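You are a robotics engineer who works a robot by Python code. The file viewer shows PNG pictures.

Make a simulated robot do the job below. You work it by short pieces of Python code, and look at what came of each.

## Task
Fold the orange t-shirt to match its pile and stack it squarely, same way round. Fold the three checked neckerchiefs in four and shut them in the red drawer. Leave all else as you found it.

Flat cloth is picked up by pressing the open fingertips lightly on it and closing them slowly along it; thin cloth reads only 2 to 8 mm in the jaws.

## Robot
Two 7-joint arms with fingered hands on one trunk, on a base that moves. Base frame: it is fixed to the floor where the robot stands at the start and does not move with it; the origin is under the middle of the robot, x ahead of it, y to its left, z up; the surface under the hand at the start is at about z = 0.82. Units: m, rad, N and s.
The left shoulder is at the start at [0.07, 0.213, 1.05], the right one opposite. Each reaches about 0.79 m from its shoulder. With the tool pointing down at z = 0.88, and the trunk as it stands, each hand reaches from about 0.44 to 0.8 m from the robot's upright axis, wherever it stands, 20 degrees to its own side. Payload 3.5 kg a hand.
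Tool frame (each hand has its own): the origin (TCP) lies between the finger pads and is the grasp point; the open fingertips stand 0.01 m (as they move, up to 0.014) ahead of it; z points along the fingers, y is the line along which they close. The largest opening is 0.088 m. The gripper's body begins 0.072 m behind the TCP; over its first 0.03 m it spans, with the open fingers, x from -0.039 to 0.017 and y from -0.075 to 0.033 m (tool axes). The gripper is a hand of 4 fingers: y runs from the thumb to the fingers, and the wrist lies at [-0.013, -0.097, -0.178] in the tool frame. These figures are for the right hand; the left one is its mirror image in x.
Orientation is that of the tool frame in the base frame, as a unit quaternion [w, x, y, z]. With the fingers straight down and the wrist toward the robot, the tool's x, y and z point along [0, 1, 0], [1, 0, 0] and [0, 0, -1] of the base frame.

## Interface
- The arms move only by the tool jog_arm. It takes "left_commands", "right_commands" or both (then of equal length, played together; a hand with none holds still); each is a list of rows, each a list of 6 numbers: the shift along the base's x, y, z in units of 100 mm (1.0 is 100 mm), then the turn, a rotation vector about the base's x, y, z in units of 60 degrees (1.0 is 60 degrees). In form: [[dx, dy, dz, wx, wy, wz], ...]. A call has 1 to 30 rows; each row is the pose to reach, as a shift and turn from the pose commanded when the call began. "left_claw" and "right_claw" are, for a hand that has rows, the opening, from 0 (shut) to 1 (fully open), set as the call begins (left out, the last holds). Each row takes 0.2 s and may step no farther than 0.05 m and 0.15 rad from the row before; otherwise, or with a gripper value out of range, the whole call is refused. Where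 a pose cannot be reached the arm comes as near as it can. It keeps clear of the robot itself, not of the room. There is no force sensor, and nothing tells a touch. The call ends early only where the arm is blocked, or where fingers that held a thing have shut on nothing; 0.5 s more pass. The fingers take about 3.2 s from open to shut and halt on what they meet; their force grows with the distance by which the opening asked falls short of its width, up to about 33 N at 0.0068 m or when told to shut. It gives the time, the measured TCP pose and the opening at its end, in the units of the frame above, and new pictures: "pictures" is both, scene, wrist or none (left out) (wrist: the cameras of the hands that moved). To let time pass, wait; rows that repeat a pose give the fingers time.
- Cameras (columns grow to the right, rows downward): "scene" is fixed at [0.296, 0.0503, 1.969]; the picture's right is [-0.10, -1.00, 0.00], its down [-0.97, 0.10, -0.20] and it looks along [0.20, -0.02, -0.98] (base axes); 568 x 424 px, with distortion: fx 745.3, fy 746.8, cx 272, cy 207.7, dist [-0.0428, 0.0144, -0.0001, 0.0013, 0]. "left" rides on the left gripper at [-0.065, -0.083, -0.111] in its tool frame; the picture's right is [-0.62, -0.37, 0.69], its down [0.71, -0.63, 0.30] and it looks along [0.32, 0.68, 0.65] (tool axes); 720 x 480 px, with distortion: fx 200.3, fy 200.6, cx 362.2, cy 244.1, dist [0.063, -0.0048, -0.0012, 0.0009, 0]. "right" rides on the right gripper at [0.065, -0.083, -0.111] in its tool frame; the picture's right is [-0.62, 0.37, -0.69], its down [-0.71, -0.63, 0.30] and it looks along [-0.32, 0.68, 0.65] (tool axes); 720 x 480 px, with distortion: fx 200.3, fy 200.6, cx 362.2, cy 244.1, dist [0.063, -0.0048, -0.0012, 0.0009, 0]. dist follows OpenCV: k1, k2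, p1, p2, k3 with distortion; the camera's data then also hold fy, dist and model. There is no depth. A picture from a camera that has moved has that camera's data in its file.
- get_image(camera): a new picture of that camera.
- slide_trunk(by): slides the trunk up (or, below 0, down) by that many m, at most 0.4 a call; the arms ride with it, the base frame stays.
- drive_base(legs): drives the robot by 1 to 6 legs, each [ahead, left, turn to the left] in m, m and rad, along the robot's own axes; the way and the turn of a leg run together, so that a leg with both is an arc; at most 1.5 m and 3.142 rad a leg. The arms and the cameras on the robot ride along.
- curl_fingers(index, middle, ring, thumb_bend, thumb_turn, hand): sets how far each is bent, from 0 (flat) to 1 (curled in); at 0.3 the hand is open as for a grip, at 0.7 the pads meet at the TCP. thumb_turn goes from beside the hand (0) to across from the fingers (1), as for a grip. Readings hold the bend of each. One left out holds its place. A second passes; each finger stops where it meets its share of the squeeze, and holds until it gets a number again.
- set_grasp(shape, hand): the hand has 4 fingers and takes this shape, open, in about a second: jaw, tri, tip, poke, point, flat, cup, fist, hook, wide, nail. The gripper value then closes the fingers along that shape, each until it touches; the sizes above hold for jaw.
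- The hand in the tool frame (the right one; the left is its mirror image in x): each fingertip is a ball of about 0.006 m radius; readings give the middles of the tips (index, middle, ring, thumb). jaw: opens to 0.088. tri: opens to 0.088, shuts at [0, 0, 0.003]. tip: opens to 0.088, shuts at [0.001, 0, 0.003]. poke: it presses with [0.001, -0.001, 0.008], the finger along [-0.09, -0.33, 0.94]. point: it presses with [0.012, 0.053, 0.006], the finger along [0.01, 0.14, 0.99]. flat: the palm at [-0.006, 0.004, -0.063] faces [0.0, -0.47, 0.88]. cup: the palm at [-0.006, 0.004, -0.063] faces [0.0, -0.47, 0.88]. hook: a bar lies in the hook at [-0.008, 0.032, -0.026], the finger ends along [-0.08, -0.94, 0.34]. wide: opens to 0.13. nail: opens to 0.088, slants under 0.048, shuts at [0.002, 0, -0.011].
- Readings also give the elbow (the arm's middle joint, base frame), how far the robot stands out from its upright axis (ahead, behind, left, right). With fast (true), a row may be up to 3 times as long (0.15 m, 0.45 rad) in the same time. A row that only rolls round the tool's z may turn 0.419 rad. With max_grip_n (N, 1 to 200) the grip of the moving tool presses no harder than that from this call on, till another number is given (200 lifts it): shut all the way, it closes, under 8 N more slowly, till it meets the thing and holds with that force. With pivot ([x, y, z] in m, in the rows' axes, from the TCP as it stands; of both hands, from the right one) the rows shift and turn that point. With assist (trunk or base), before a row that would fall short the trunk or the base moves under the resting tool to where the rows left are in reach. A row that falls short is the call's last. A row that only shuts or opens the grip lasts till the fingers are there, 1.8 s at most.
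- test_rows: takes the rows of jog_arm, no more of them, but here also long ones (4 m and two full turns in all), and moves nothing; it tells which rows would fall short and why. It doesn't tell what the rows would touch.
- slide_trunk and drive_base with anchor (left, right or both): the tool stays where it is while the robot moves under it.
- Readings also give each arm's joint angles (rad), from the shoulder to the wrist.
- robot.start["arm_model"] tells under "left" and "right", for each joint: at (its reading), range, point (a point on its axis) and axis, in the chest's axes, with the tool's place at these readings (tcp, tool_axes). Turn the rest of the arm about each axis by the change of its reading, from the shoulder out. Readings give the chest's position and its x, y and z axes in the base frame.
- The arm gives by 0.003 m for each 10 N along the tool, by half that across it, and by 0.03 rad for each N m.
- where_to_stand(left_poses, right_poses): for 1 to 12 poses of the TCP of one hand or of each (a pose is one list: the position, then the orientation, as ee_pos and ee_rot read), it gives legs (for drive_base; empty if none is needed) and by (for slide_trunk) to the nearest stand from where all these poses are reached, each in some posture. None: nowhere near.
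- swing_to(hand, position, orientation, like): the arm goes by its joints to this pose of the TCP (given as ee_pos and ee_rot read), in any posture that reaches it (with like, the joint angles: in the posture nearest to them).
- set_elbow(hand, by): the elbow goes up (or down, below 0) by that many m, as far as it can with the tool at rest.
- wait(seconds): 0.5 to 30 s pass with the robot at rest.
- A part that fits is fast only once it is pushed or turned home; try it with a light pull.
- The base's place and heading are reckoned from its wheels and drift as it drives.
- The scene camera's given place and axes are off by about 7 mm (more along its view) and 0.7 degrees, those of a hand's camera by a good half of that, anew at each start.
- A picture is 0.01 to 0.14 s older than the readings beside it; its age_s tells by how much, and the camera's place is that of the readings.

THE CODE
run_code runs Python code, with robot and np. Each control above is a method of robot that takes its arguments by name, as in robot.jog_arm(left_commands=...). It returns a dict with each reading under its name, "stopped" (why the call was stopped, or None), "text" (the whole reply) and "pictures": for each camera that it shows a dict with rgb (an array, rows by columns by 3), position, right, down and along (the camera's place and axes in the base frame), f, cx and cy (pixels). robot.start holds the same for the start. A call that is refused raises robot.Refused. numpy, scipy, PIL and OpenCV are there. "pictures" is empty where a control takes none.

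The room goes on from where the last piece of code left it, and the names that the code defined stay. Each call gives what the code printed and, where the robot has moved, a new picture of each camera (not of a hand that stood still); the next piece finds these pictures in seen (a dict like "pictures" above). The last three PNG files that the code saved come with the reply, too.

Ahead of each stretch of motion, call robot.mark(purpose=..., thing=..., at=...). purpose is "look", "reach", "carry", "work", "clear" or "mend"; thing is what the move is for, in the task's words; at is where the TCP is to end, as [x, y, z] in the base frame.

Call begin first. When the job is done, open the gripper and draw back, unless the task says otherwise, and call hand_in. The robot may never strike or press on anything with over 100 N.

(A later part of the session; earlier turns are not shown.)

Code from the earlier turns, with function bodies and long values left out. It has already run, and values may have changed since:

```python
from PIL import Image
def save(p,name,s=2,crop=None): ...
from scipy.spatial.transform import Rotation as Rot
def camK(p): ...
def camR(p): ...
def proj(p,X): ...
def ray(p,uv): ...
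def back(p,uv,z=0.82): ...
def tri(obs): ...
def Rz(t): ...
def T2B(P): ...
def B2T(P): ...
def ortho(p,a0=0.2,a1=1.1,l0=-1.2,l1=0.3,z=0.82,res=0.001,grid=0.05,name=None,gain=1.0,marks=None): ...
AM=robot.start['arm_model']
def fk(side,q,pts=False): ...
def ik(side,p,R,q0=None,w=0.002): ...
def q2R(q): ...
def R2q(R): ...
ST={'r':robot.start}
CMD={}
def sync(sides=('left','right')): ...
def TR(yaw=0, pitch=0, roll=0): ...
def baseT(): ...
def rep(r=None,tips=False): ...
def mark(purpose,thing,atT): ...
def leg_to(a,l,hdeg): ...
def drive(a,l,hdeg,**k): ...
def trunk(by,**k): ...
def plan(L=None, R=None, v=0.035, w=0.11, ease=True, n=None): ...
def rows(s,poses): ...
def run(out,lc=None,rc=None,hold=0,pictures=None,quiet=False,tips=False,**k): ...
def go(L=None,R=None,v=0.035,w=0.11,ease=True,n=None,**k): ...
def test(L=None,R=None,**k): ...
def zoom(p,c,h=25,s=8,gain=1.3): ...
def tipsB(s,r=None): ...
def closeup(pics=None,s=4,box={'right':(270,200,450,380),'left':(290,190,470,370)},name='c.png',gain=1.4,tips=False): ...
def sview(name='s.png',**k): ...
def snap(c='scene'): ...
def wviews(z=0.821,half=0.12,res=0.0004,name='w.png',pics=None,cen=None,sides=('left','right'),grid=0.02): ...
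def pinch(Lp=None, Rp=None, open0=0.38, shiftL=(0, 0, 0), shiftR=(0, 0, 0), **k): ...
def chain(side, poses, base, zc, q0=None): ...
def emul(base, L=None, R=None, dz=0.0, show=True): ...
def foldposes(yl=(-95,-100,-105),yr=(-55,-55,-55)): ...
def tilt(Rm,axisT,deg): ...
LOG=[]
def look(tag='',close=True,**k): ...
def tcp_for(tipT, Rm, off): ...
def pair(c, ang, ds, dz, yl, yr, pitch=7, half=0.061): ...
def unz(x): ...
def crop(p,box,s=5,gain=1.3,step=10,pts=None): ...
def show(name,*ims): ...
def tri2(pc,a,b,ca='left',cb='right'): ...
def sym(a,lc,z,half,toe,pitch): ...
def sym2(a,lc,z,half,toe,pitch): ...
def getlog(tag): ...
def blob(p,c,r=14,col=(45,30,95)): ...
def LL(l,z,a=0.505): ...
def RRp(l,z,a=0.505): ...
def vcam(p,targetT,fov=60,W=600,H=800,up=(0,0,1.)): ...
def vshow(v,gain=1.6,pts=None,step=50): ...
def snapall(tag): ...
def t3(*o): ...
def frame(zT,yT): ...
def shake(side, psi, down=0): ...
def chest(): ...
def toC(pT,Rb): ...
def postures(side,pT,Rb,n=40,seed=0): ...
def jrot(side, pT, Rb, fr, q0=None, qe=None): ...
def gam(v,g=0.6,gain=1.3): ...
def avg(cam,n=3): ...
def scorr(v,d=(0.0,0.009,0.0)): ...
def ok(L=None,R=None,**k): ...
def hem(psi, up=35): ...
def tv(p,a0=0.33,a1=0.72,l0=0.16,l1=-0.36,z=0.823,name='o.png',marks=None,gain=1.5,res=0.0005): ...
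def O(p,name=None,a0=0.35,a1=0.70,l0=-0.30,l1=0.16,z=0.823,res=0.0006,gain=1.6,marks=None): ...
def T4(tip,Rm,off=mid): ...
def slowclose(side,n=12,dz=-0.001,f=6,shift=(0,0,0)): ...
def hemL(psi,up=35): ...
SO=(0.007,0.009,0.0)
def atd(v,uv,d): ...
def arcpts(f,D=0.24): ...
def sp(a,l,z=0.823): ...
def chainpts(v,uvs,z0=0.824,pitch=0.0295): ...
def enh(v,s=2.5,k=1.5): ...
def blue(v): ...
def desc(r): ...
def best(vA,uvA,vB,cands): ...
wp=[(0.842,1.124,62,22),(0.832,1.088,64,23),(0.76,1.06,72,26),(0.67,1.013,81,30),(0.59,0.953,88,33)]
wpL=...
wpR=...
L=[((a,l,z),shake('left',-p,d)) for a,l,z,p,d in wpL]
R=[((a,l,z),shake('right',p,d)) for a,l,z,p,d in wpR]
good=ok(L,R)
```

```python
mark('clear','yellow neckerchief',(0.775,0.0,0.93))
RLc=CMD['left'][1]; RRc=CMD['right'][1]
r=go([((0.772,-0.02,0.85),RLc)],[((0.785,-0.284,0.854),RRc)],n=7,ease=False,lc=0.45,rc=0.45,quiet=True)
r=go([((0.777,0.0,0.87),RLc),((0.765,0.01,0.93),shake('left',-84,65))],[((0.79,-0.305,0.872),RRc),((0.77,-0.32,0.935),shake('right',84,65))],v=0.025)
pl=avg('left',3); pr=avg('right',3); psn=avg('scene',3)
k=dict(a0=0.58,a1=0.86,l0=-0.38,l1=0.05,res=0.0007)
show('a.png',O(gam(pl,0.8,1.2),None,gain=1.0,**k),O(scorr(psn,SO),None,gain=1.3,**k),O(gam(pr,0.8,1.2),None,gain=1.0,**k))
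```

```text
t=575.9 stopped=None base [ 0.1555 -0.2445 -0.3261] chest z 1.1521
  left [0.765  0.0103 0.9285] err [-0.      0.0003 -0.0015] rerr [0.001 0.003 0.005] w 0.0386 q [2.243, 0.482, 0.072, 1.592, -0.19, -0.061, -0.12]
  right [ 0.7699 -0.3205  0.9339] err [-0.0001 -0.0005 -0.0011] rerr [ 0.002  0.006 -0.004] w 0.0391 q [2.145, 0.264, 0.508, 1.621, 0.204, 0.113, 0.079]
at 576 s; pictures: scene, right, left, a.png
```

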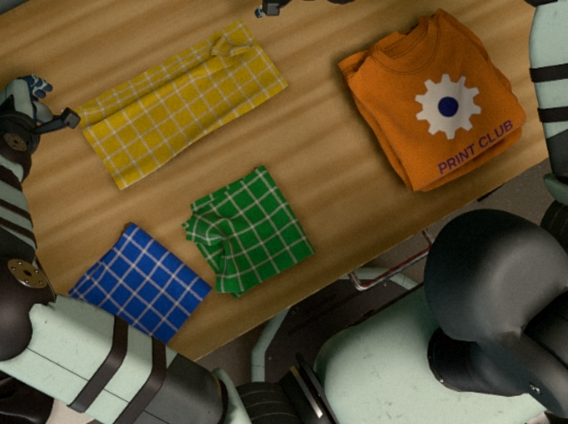

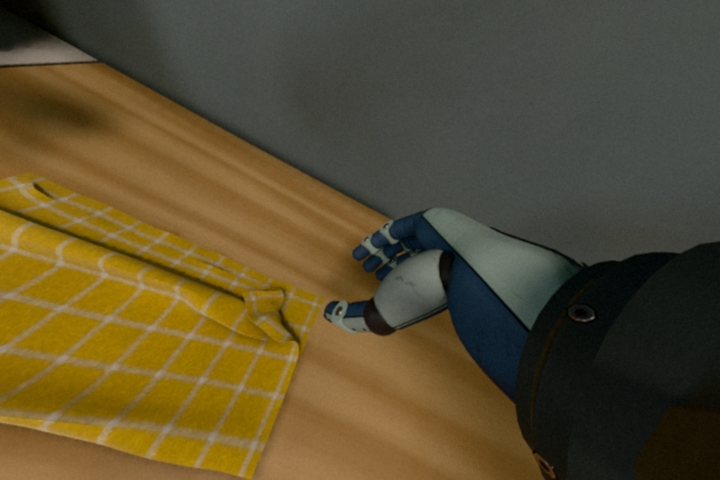

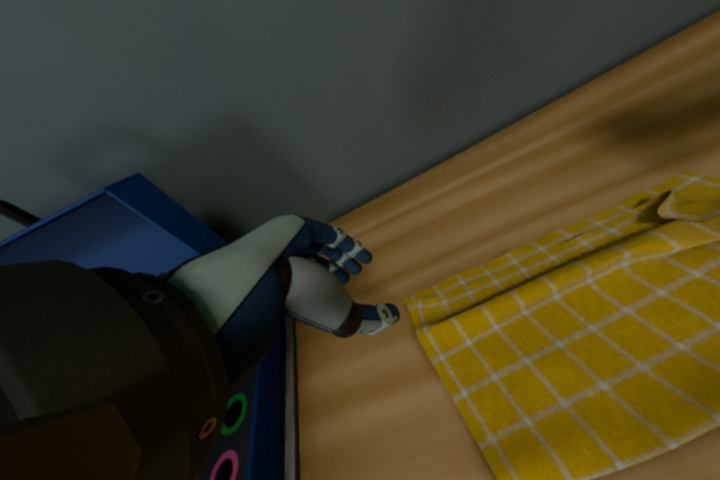

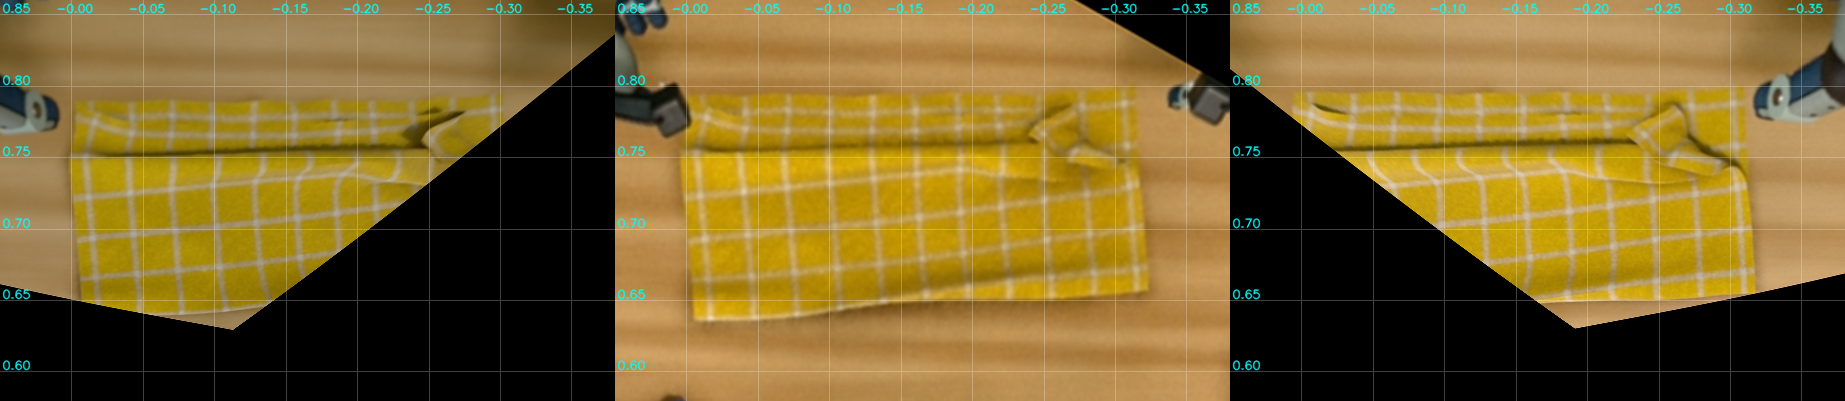

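```python
PL=TR(-90,0)
L=[((0.73,-0.025,0.885),TR(-88,8)),((0.709,-0.043,0.85),PL),((0.709,-0.043,0.8295),PL)]
good=ok(L); print(good)
if good:
    mark('reach','yellow neckerchief',L[-1][0])
    r=go(L,v=0.02,lc=0.58,tips=True)
    pl=avg('left',3)
    v=vcam(pl,(0.709,-0.04,0.83),50,900,800,up=(1,0,0.))
    show('a.png',vshow(gam(enh(v),0.8,1.2),1.0))
```

```text
True
t=581.0 stopped=None base [ 0.1555 -0.2445 -0.3261] chest z 1.1523
  left [ 0.7101 -0.0433  0.8312] err [ 0.0011 -0.0003  0.0017] rerr [-0.004 -0.009  0.001] w 0.051 q [1.773, 0.26, -0.094, 0.993, -0.948, -0.707, -1.183]
     bend [0.47, 0.47, 0.47, 0.47, 1.0] tipsT [[0.7053, -0.0755, 0.8269], [0.7199, -0.0745, 0.829], [0.7336, -0.0754, 0.8315], [0.7102, -0.0116, 0.8276]]
  right [ 0.7691 -0.3212  0.9345] err [-0.0009 -0.0012 -0.0005] rerr [ 0.004  0.002 -0.005] w 0.0391 q [2.143, 0.264, 0.508, 1.62, 0.202, 0.113, 0.079]
     bend [0.52, 0.52, 0.52, 0.52, 1.0] tipsT [[0.7949, -0.3174, 0.9327], [0.7943, -0.3317, 0.927], [0.7917, -0.3447, 0.925], [0.7426, -0.3181, 0.9318]]
at 581 s; pictures: scene, left, a.png
```

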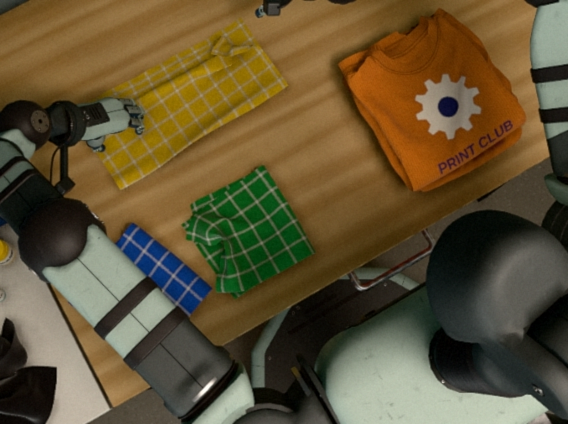

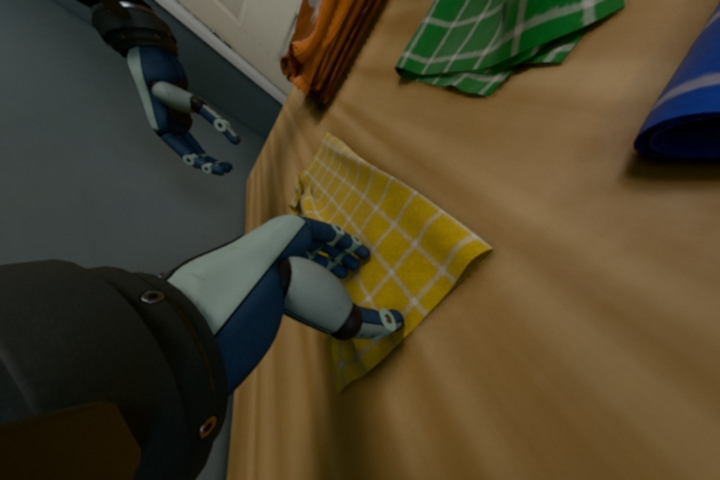

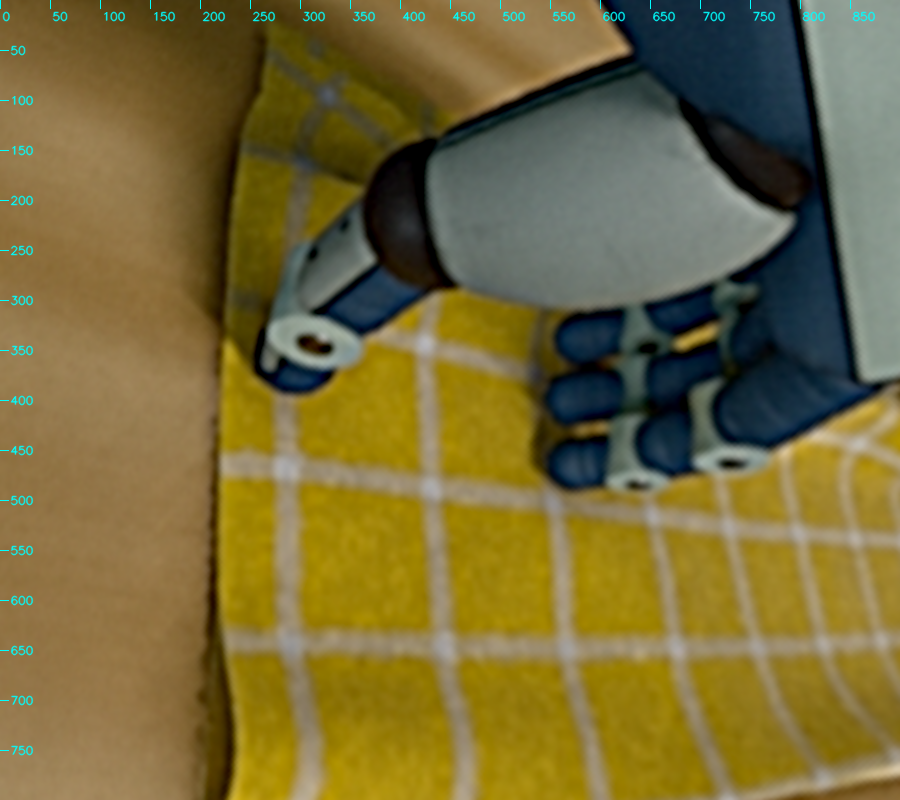

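```python
mark('reach','yellow neckerchief',(0.709,-0.043,0.828))
p,Rm=CMD['left']
rowsL=[(p+np.array([0,0,-0.002]),Rm)]*13
r=run({'left':rowsL},lc=0,max_grip_n=12,tips=True)
mark('carry','yellow neckerchief',(0.707,-0.05,0.89))
r=go([((0.707,-0.05,0.89),PL)],v=0.018)
pl=avg('left',3); pr=avg('right',3)
v=vcam(pl,(0.707,-0.05,0.86),60,900,800); v2=vcam(pr,(0.707,-0.06,0.86),35,900,800)
show('a.png',vshow(gam(enh(v),0.8,1.2),1.0),vshow(gam(enh(v2),0.8,1.2),1.0))
```

```text
t=584.1 stopped=None base [ 0.1555 -0.2445 -0.3261] chest z 1.1522
  left [ 0.7107 -0.0432  0.8316] err [ 0.0017 -0.0002  0.0041] rerr [ 0.002 -0.009 -0.001] w 0.0 q [1.773, 0.257, -0.096, 0.988, -0.944, -0.71, -1.182]
     bend [0.71, 0.71, 0.72, 0.68, 1.0] tipsT [[0.7059, -0.0461, 0.8289], [0.7205, -0.0442, 0.8281], [0.7343, -0.0418, 0.831], [0.7105, -0.0325, 0.8286]]
  right [ 0.7692 -0.3212  0.9344] err [-0.0008 -0.0012 -0.0006] rerr [ 0.004  0.002 -0.005] w 0.0391 q [2.142, 0.264, 0.508, 1.616, 0.202, 0.112, 0.077]
     bend [0.52, 0.52, 0.52, 0.52, 1.0] tipsT [[0.795, -0.3173, 0.9326], [0.7944, -0.3317, 0.9269], [0.7918, -0.3447, 0.9249], [0.7427, -0.3181, 0.9317]]
t=585.6 stopped=None base [ 0.1555 -0.2445 -0.3261] chest z 1.1522
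  left [ 0.7065 -0.0499  0.8888] err [-0.0005  0.0001 -0.0012] rerr [-0.    -0.002  0.001] w 0.0 q [1.951, 0.232, -0.14, 1.131, -0.97, -0.726, -1.138]
  right [ 0.7697 -0.321   0.9343] err [-0.0003 -0.001  -0.0007] rerr [ 0.004  0.002 -0.005] w 0.0391 q [2.145, 0.264, 0.508, 1.621, 0.202, 0.113, 0.079]
at 586 s; pictures: scene, left, a.png
```

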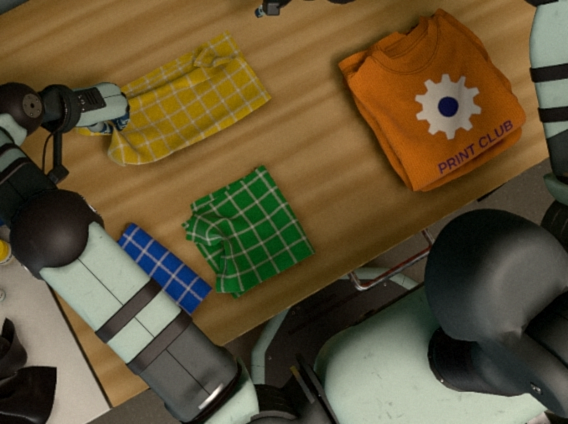

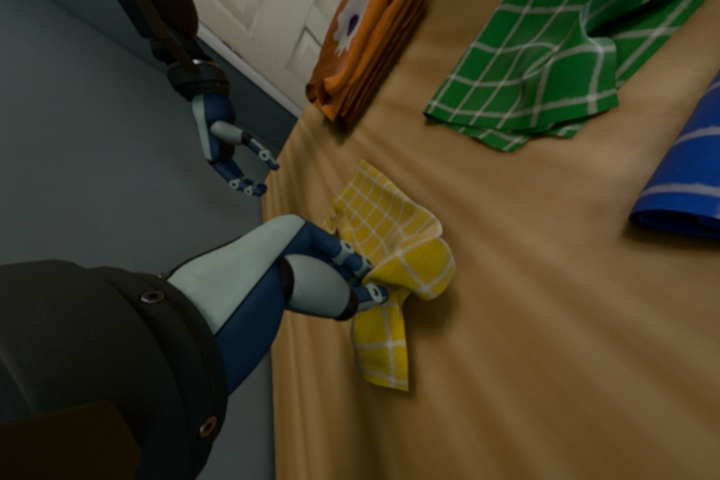

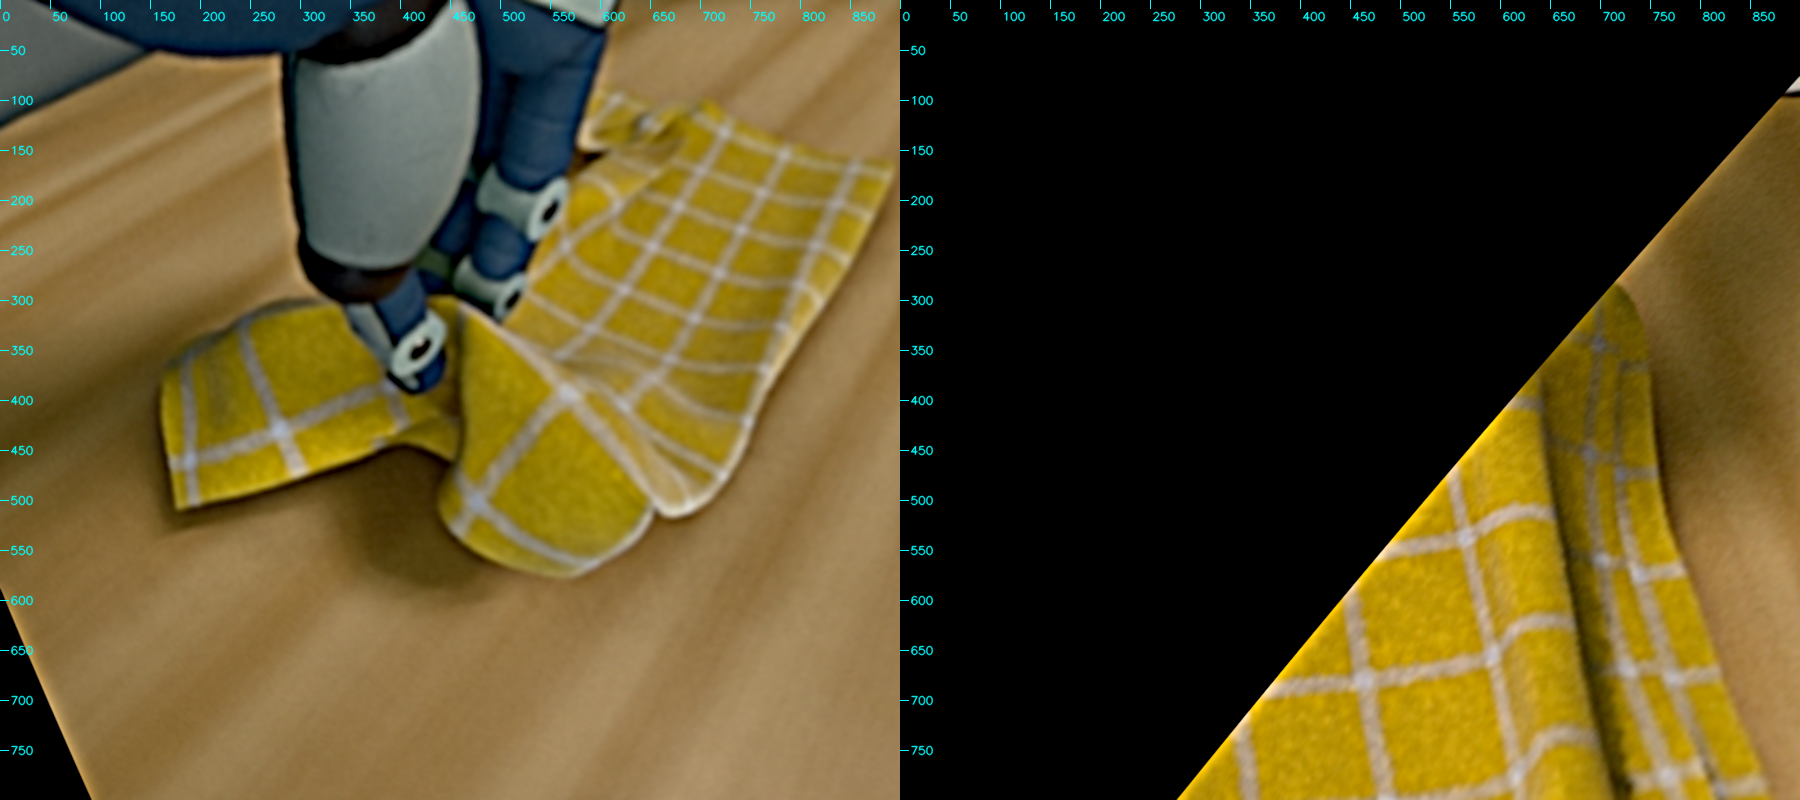

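```python
r=ST['r']; print({k:r[k] for k in r if 'stand' in k or 'out' in k or 'elbow' in k})
for base,lg in (((-0.10,-0.10,0),-0.36),((-0.12,-0.12,0),-0.36),((-0.14,-0.15,0),-0.355)):
  for zc in (1.10,1.152):
    for p0,p1 in ((50,50),(50,25),(45,35)):
        poses=[(np.array([0.27,lg,0.90]),TR(0,p0)),(np.array([0.30,lg,0.80]),TR(0,p0))]+[(np.array([0.32-0.22*f,lg,0.77]),TR(0,p0+(p1-p0)*f)) for f in np.linspace(0,1,8)]
        e,m,Q=chain('right',poses,base,zc,q0=[1.6,0.5,0.6,2.2,0.0,0.5,0.0])
        print(base,zc,p0,p1,round(e,4),round(m,2),np.round(Q[2],2),np.round(Q[-1],2))
print(np.array(AM['right']['range']))
```

```text
{'left_elbow': [0.4391, 0.2401, 1.232], 'right_elbow': [0.6461, -0.2818, 1.288], "left joints allow a turn about the tool's z of": [2.618, -4.887], 'stands out': [0.67, 0.26, 0.39, 0.34]}
(-0.1, -0.1, 0) 1.1 50 50 0.0319 0.02 [ 2.95  2.17 -0.94  2.09 -1.08  0.18 -2.62] [ 2.26  2.17 -1.02  2.2  -1.45 -0.45 -2.71]
(-0.1, -0.1, 0) 1.1 50 25 0.0319 0.02 [ 2.95  2.17 -0.94  2.09 -1.08  0.18 -2.62] [ 2.38  1.93 -1.23  2.49 -1.45 -0.04 -2.83]
(-0.1, -0.1, 0) 1.1 45 35 0.0418 0.02 [ 2.95  2.13 -0.92  2.15 -1.03  0.3  -2.62] [ 2.3   2.01 -1.15  2.44 -1.45 -0.19 -2.85]
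(-0.1, -0.1, 0) 1.152 50 50 0.0003 0.02 [ 0.09  0.94  1.78  1.84 -1.28  0.17 -2.46] [-0.77  0.86  2.09  1.96 -1.45 -0.42 -2.57]
(-0.1, -0.1, 0) 1.152 50 25 0.0003 0.02 [ 0.09  0.94  1.78  1.84 -1.28  0.17 -2.46] [-0.57  1.15  1.79  2.36 -1.45  0.08 -2.78]
(-0.1, -0.1, 0) 1.152 45 35 0.0083 0.02 [ 0.2   0.99  1.65  1.91 -1.28  0.3  -2.45] [-0.68  1.05  1.91  2.21 -1.45 -0.13 -2.71]
(-0.12, -0.12, 0) 1.1 50 50 0.0279 0.02 [ 0.28  0.98  1.64  2.03 -1.34  0.32 -2.59] [-0.74  0.95  2.    2.24 -1.45 -0.38 -2.8 ]
(-0.12, -0.12, 0) 1.1 50 25 0.0279 0.02 [ 0.28  0.98  1.64  2.03 -1.34  0.32 -2.59] [-0.59  1.14  1.81  2.49 -1.45  0.03 -2.91]
(-0.12, -0.12, 0) 1.1 45 35 0.0376 0.02 [ 0.47  1.02  1.43  2.09 -1.38  0.46 -2.57] [-0.67  1.08  1.88  2.48 -1.45 -0.11 -2.95]
(-0.12, -0.12, 0) 1.152 50 50 0.0003 0.02 [ 0.18  0.88  1.72  1.81 -1.28  0.22 -2.48] [-0.65  0.85  2.    1.99 -1.45 -0.36 -2.65]
(-0.12, -0.12, 0) 1.152 50 25 0.0003 0.02 [ 0.18  0.88  1.72  1.81 -1.28  0.22 -2.48] [-0.45  1.08  1.74  2.38 -1.45  0.16 -2.86]
(-0.12, -0.12, 0) 1.152 45 35 0.0037 0.02 [ 0.26  0.93  1.64  1.88 -1.26  0.35 -2.48] [-0.55  1.01  1.83  2.24 -1.45 -0.06 -2.79]
(-0.14, -0.15, 0) 1.1 50 50 0.1144 0.02 [ 1.62  0.01 -0.    2.07  0.03  1.97  0.03] [ 1.57 -0.01 -0.02  2.49  0.02  1.99  0.03]
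(-0.14, -0.15, 0) 1.1 50 25 0.0579 0.02 [ 1.62  0.01 -0.    2.07  0.03  1.97  0.03] [ 1.48 -0.04 -0.04  2.49  0.    1.99  0.06]
(-0.14, -0.15, 0) 1.1 45 35 0.0761 0.02 [1.53 0.42 0.52 2.08 1.   1.94 0.38] [ 1.52 -0.02 -0.03  2.49  0.01  1.99  0.05]
(-0.14, -0.15, 0) 1.152 50 50 0.1088 0.02 [ 1.45  0.   -0.01  1.88  0.    1.95  0.01] [ 1.42 -0.01 -0.02  2.35  0.    1.99  0.02]
(-0.14, -0.15, 0) 1.152 50 25 0.0343 0.02 [ 1.45  0.   -0.01  1.88  0.    1.95  0.01] [ 1.42 -0.01 -0.02  2.47  0.01  1.99  0.03]
(-0.14, -0.15, 0) 1.152 45 35 0.0641 0.02 [1.51 0.06 0.07 1.94 0.19 1.86 0.11] [ 1.42 -0.01 -0.02  2.43  0.    1.99  0.02]
[[-1.1519  2.9671]
 [-0.4014  2.5656]
 [-2.5656  2.5656]
 [ 0.0349  2.5133]
 [-1.4661  1.4661]
 [-2.0071  2.0071]
 [-3.002   3.002 ]]
at 586 s; pictures: none, as the robot has not moved
```

```python
q_now=np.array(ST['r']['right_joint angles']); b0=baseT()
def dense(poses,n=5):
    from scipy.spatial.transform import Slerp
    out=[]
    for (p0,R0),(p1,R1) in zip(poses[:-1],poses[1:]):
        s=Slerp([0,1],Rot.from_matrix([R0,R1]))
        for f in np.arange(1,n+1)/n: out.append((np.array(p0)*(1-f)+np.array(p1)*f,s(f).as_matrix()))
    return out
res=[]
for base in ((-0.18,-0.12,0),(-0.18,-0.2,0),(-0.18,-0.07,0)):
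    for p0,p1,roll in ((25,25,0),(25,10,0),(25,0,0),(25,10,15),(25,10,-15)):
        lg=-0.35
        cur=(B2T(CMD['right'][0])+[base[0]-b0[0],base[1]-b0[1],0],CMD['right'][1])
        poses=[cur,((0.29,lg,0.96),TR(0,p0,roll)),((0.32,lg,0.77),TR(0,p0,roll)),((0.11,lg,0.77),TR(0,p1,roll))]
        e,m,Q=chain('right',dense(poses),base,1.152,q0=q_now)
        t=emul(base,None,poses[1:],show=False)
        print(base,p0,p1,roll,round(e,4),round(m,2),np.round(Q[9],2),np.round(Q[-1],2),t[:150].replace('\n',' '))
```

```text
(-0.18, -0.12, 0) 25 25 0 0.0002 0.02 [ 1.68  0.44  0.08  1.92 -0.79  1.13 -1.07] [-0.04  1.06  1.56  2.36 -1.45  0.43 -2.84] every row is in reach
(-0.18, -0.12, 0) 25 10 0 0.0002 0.02 [ 1.68  0.44  0.08  1.92 -0.79  1.13 -1.07] [ 0.42  1.12  1.2   2.47 -1.45  0.84 -2.77] every row is in reach
(-0.18, -0.12, 0) 25 0 0 0.0002 0.02 [ 1.68  0.44  0.08  1.92 -0.79  1.13 -1.07] [ 1.44  0.77  0.07  2.49 -1.45  1.11 -2.08] every row is in reach
(-0.18, -0.12, 0) 25 10 15 0.0 0.12 [ 1.55  0.76  0.29  1.83 -0.9   0.7  -1.27] [ 1.33  1.06  0.12  2.39 -1.31  0.61 -1.99] every row is in reach
(-0.18, -0.12, 0) 25 10 -15 0.0364 0.02 [ 1.65 -0.22  0.09  1.87  1.09  1.06  0.91] [ 1.56 -0.38  0.17  2.43  1.45  0.98  1.51] every row is in reach
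(-0.18, -0.2, 0) 25 25 0 0.0097 0.02 [ 1.72 -0.21  0.18  1.91  0.79  1.18  0.73] [ 1.42  0.13  0.27  2.39  0.07  1.99 -0.23] right hand would fall short: row 3 (row 3: joint 6 at its end (1 is at the shoulder); short by 0.017 m and 0.0 rad; the last pose is in reach with the
(-0.18, -0.2, 0) 25 10 0 0.0363 0.02 [ 1.72 -0.21  0.18  1.91  0.79  1.18  0.73] [ 1.62 -0.38  0.33  2.42  1.45  1.08  1.54] every row is in reach
(-0.18, -0.2, 0) 25 0 0 0.0059 0.02 [ 1.72 -0.21  0.18  1.91  0.79  1.18  0.73] [ 1.62 -0.38  0.36  2.46  1.45  1.06  1.55] every row is in reach
(-0.18, -0.2, 0) 25 10 15 0.0001 0.02 [ 1.54  0.49  0.28  1.87 -0.92  0.96 -1.19] [ 0.69  0.95  0.87  2.44 -1.45  0.8  -2.47] every row is in reach
(-0.18, -0.2, 0) 25 10 -15 0.0405 0.02 [ 1.64 -0.38  0.23  1.79  1.23  0.87  0.97] [ 1.66 -0.38  0.49  2.37  1.45  0.76  1.3 ] right hand would fall short: row 3 (row 3: joint 2, 5 at its end (1 is at the shoulder); short by 0.139 m and 0.157 rad; another posture of the arm re
(-0.18, -0.07, 0) 25 25 0 0.0001 0.02 [ 1.63  0.72  0.18  1.88 -0.85  0.92 -1.33] [ 0.25  1.25  1.22  2.31 -1.45  0.41 -2.57] every row is in reach
(-0.18, -0.07, 0) 25 10 0 0.0001 0.02 [ 1.63  0.72  0.18  1.88 -0.85  0.92 -1.33] [ 1.26  1.12  0.19  2.42 -1.45  0.77 -2.31] every row is in reach
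(-0.18, -0.07, 0) 25 0 0 0.0001 0.07 [ 1.63  0.72  0.18  1.88 -0.85  0.92 -1.33] [ 1.78  0.96 -0.18  2.45 -0.97  0.92 -1.71] every row is in reach
(-0.18, -0.07, 0) 25 10 15 0.0 0.19 [ 1.59  0.86  0.23  1.77 -0.89  0.55 -1.24] [ 1.67  1.19 -0.18  2.32 -1.11  0.46 -1.79] every row is in reach
(-0.18, -0.07, 0) 25 10 -15 0.0 0.05 [1.74 0.15 0.13 1.92 0.56 1.26 0.18] [ 1.59  0.67  0.32  2.47  0.6   1.68 -0.25] every row is in reach
at 586 s; pictures: scene
```

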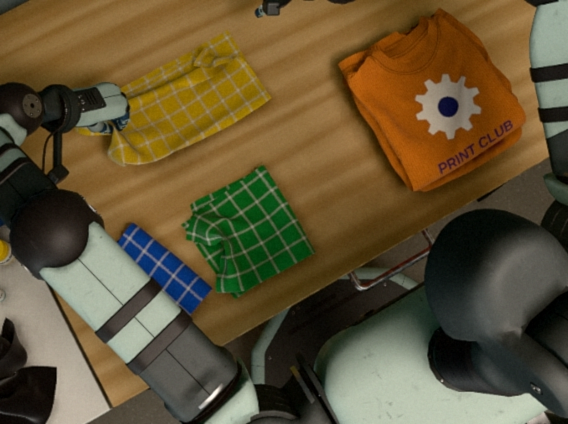

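```python
cands=[]
pts=T2B(np.array([[-0.40,-0.1,0.0],[-0.35,-0.35,0],[-0.35,0.1,0]]))
for i,(tag,pc,rr) in enumerate(LOG):
    for k,p in pc.items():
        if k=='scene' or not isinstance(p,dict) or 'position' not in p: continue
        okk=0
        for X in pts:
            d=X-p['position']
            if d@p['along']/np.linalg.norm(d)<0.38: continue
            uv=proj(p,X[None])[0]
            if 0<uv[0]<720 and 0<uv[1]<480: okk+=1
        if okk: cands.append((okk,i,tag,k,np.round(B2T(p['position']),2).tolist()))
cands.sort(reverse=True); print(cands)
ims=[np.clip(LOG[c[1]][1][c[3]]['rgb']*1.8,0,255).astype(np.uint8) for c in cands[:2]]
s0=robot.start['pictures']; print(s0.keys())
if ims: show('a.png',*ims)
Image.fromarray(np.clip(s0['scene']['rgb']*1.6,0,255).astype(np.uint8)).resize((1136,848)).save('b.png')
```

```text
[(3, 38, 'blue half laid', 'left', [0.46, 0.16, 1.05]), (3, 37, 'blue half laid', 'left', [0.43, 0.18, 1.05]), (3, 19, 'laid on pile', 'right', [0.58, -0.54, 1.05]), (3, 19, 'laid on pile', 'left', [0.58, -0.46, 1.05]), (3, 11, 'packet lifted a bit', 'left', [0.64, 0.12, 0.98]), (3, 10, 'thumbs outside', 'left', [0.66, 0.14, 0.93]), (3, 9, 'hem back', 'left', [0.65, 0.16, 0.95]), (3, 8, 'packet lifted a bit', 'left', [0.63, 0.13, 0.99]), (3, 7, 'on shoulders', 'left', [0.64, 0.15, 0.94]), (3, 6, 'hem brushed', 'left', [0.59, 0.21, 1.01]), (2, 25, 'blue pinched', 'right', [0.44, -0.81, 1.01]), (2, 24, 'blue hover', 'right', [0.44, -0.84, 0.97]), (2, 20, 'released on pile', 'left', [0.59, -0.45, 1.04]), (1, 35, 'blue hang6', 'left', [0.51, 0.05, 1.33]), (1, 22, 'squaring', 'right', [0.43, -0.78, 0.93]), (1, 20, 'released on pile', 'right', [0.59, -0.55, 1.04])]
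dict_keys(['scene', 'right', 'left'])
at 586 s; pictures: a.png, b.png
```

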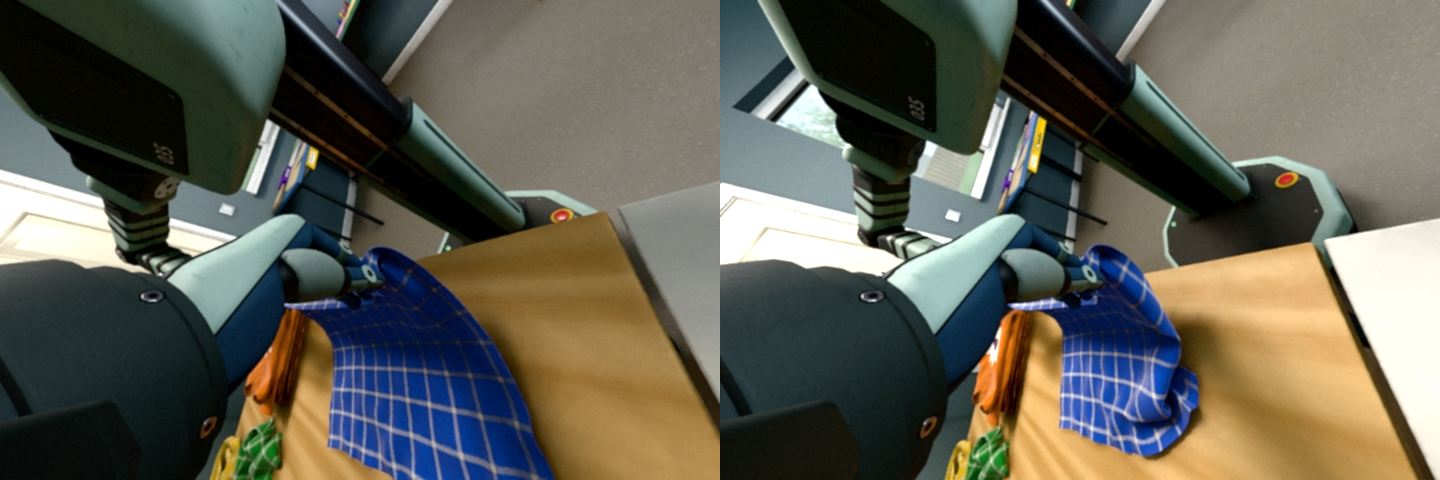

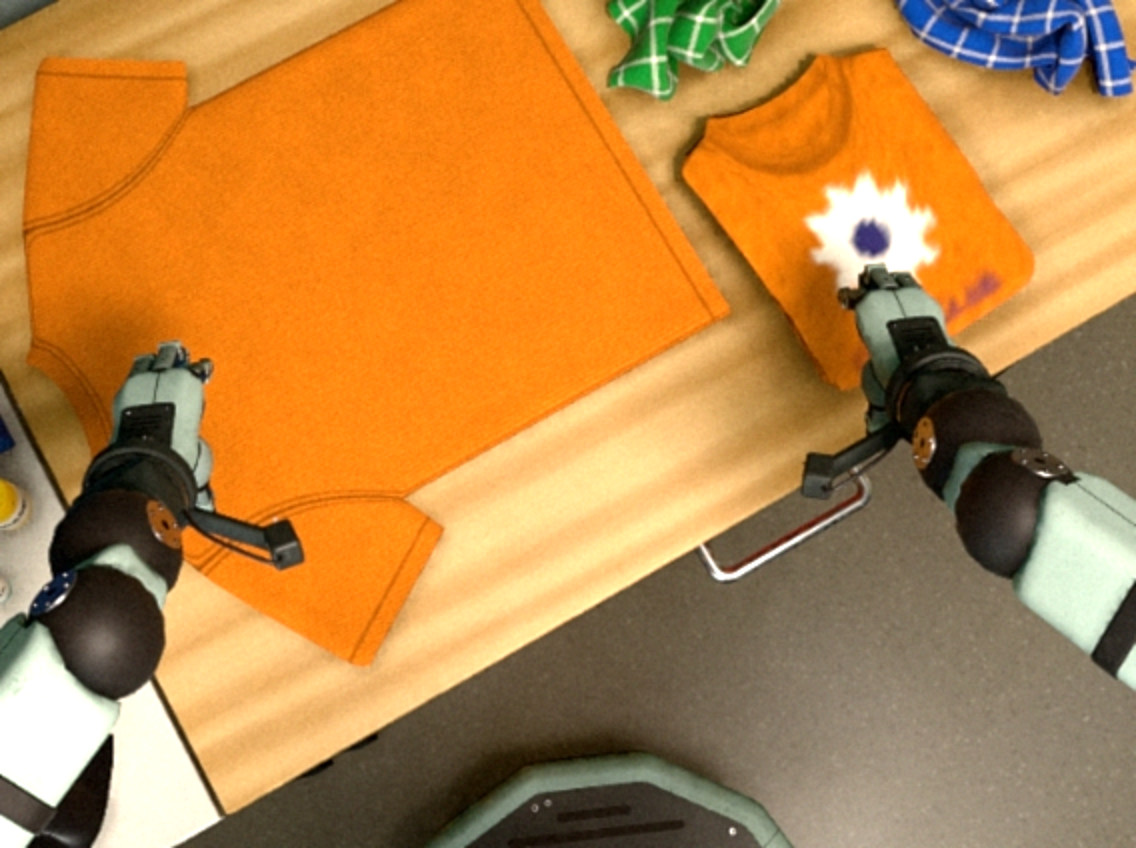

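```python
RH=TR(0,25,15)
L=[((0.70,-0.10,0.98),PL),((0.675,-0.15,1.09),PL),((0.60,-0.165,1.16),PL)]
Rs=jrot('right',(0.606,-0.495,0.985),RH,[0.33,0.66])
R=[((0.74,-0.38,0.975),Rs[0]),((0.68,-0.44,0.99),Rs[1]),((0.606,-0.495,0.985),RH)]
good=ok(L,R); print(good)
if good:
    mark('carry','yellow neckerchief',L[-1][0])
    r=go(L,R,v=0.03,rc=0.42)
    pl=avg('left',3); pr=avg('right',3); psn=avg('scene',3); LOG.append(('yellow strip hang',dict(left=pl,right=pr,scene=psn),ST['r']))
    v=vcam(pl,(0.60,-0.165,1.05),70,800,900); v2=vcam(pr,(0.60,-0.165,1.02),65,700,900)
    show('a.png',vshow(gam(enh(v),0.8,1.2),1.0),vshow(gam(enh(v2),0.8,1.2),1.0))
```

```text
right qe [ 2.89  1.06 -0.26  2.46 -0.2   0.58 -1.04]
True
t=589.9 stopped=None base [ 0.1555 -0.2445 -0.3261] chest z 1.1514
  left [ 0.6004 -0.1651  1.1591] err [ 0.0004 -0.0001 -0.0009] rerr [-0.    -0.002  0.001] w 0.0 q [2.756, 0.079, 0.0, 1.607, -1.021, -0.88, -0.703]
  right [ 0.6061 -0.4948  0.9841] err [ 0.0001  0.0002 -0.0009] rerr [ 0.005  0.007 -0.003] w 0.0365 q [2.892, 1.038, -0.26, 2.464, -0.199, 0.586, -1.025]
at 592 s; pictures: scene, right, left, a.png
```

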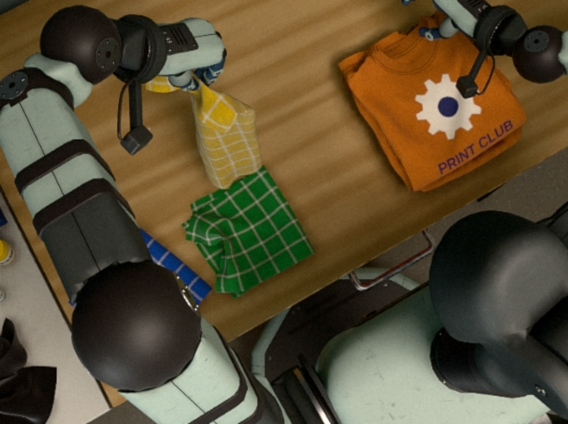

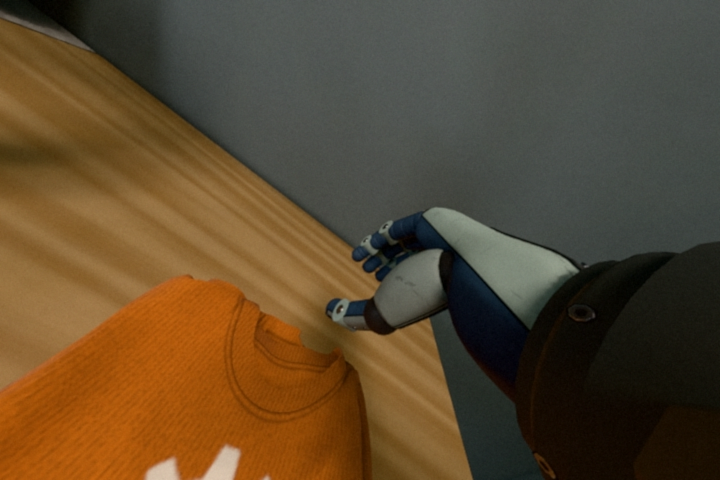

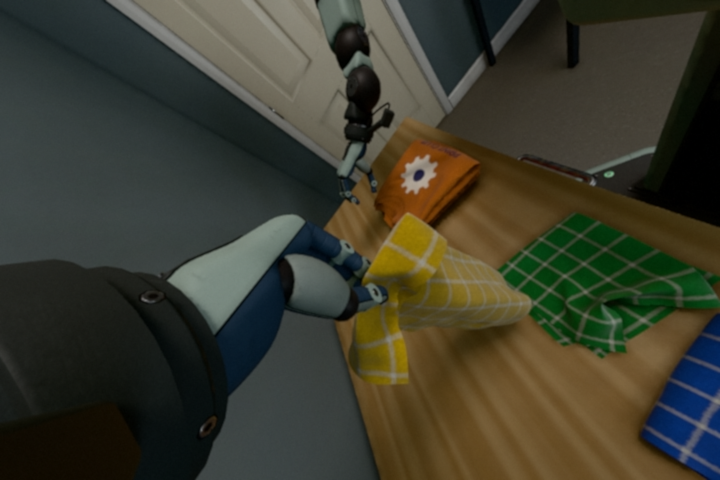

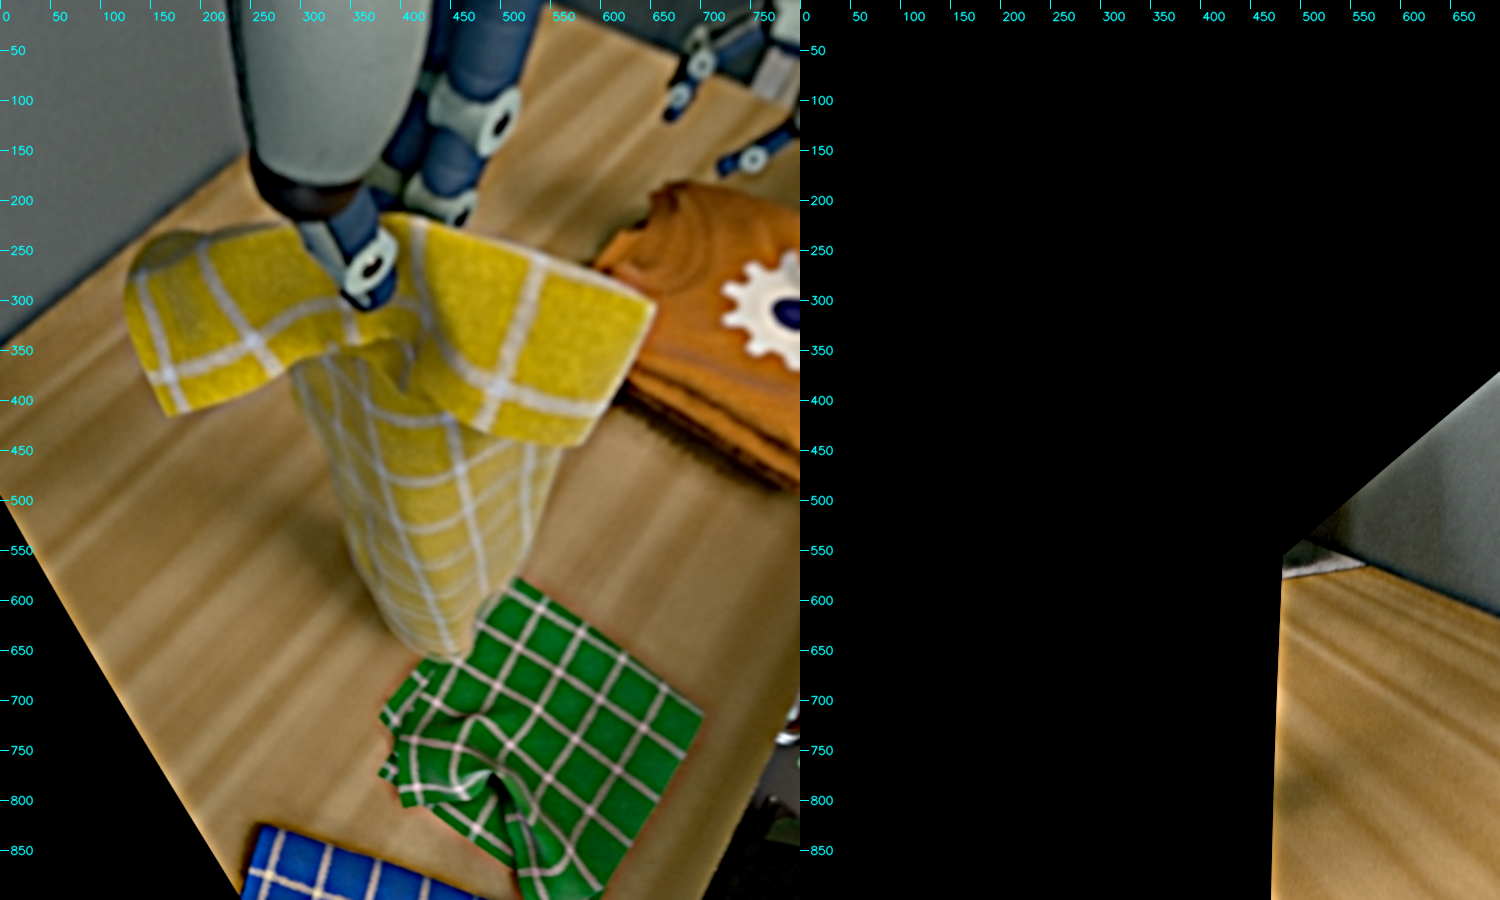

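```python
mark('reach','red drawer',(0.27,-0.35,0.985))
r=drive(-0.18,-0.10,0)
pl=avg('left',3); pr=avg('right',4); psn=avg('scene',3); LOG.append(('backed off',dict(left=pl,right=pr,scene=psn),ST['r']))
k=dict(a0=0.2,a1=0.62,l0=-0.68,l1=0.05,res=0.001)
show('a.png',O(scorr(psn,SO),None,gain=1.4,**k),O(gam(pr,0.8,1.3),None,gain=1.0,**k))
```

```text
t=594.8 stopped=None base [-0.1827 -0.0983 -0.0396] chest z 1.1514
  left [ 0.2615 -0.0211  1.1598] err [0. 0. 0.] rerr [0. 0. 0.] w 0.0 q [2.758, 0.079, -0.002, 1.609, -1.023, -0.88, -0.705]
  right [ 0.2683 -0.3514  0.985 ] err [0. 0. 0.] rerr [0. 0. 0.] w 0.0365 q [2.894, 1.038, -0.262, 2.466, -0.201, 0.588, -1.026]
at 598 s; pictures: scene, right, left, a.png
```

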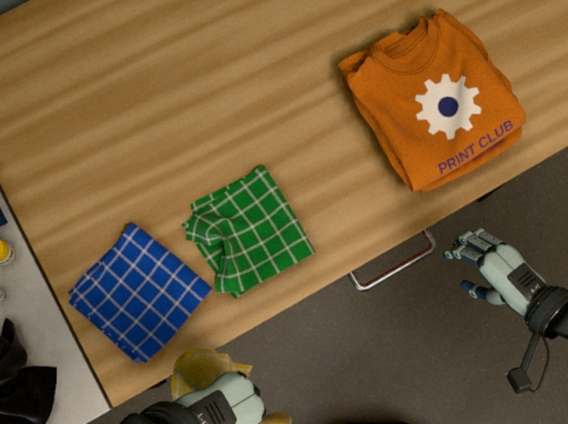

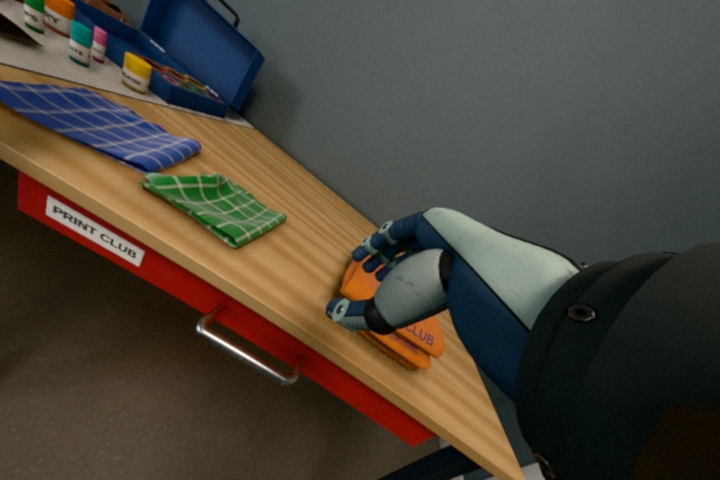

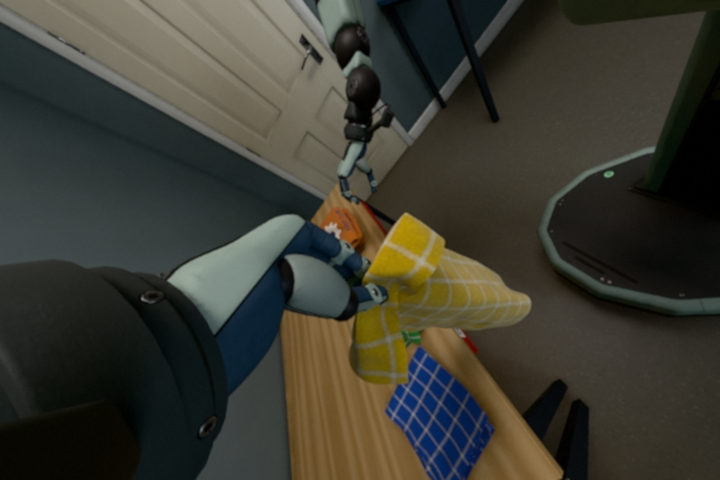

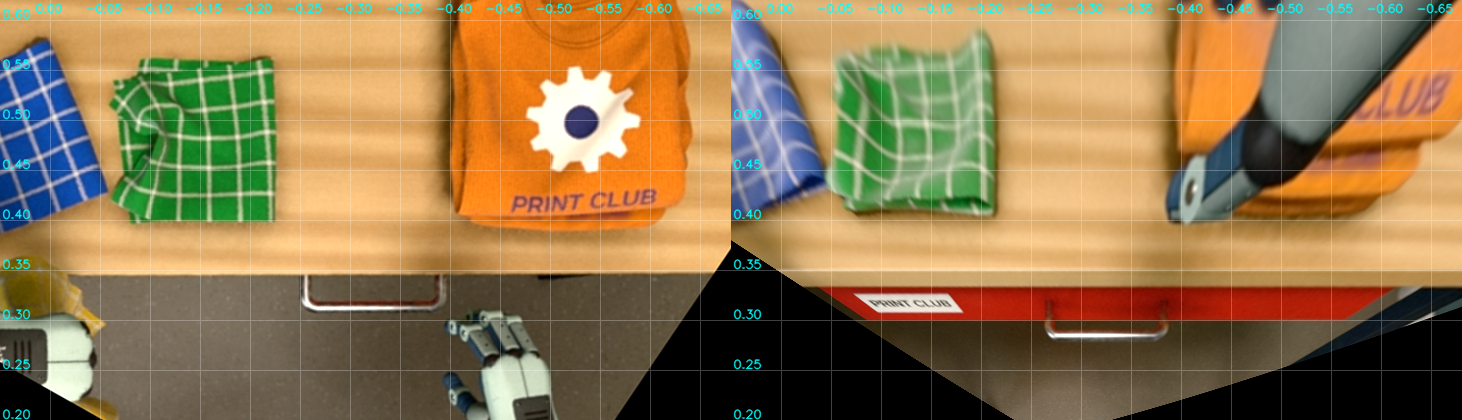

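```python
ps=scorr(psn,SO)
tp=B2T(tipsB('right'))
vs=vcam(ps,(0.29,-0.36,0.9),14,900,800,up=(1,0,0.)); vr=vcam(pr,(0.33,-0.31,0.77),35,900,800)
show('a.png',vshow(gam(enh(vs),0.7,1.4),1.0,tp),vshow(gam(enh(vr),0.7,1.4),1.0))
print(B2T(pr['position']))
```

```text
[ 0.1414 -0.3182  1.0637]
at 598 s; pictures: a.png
```

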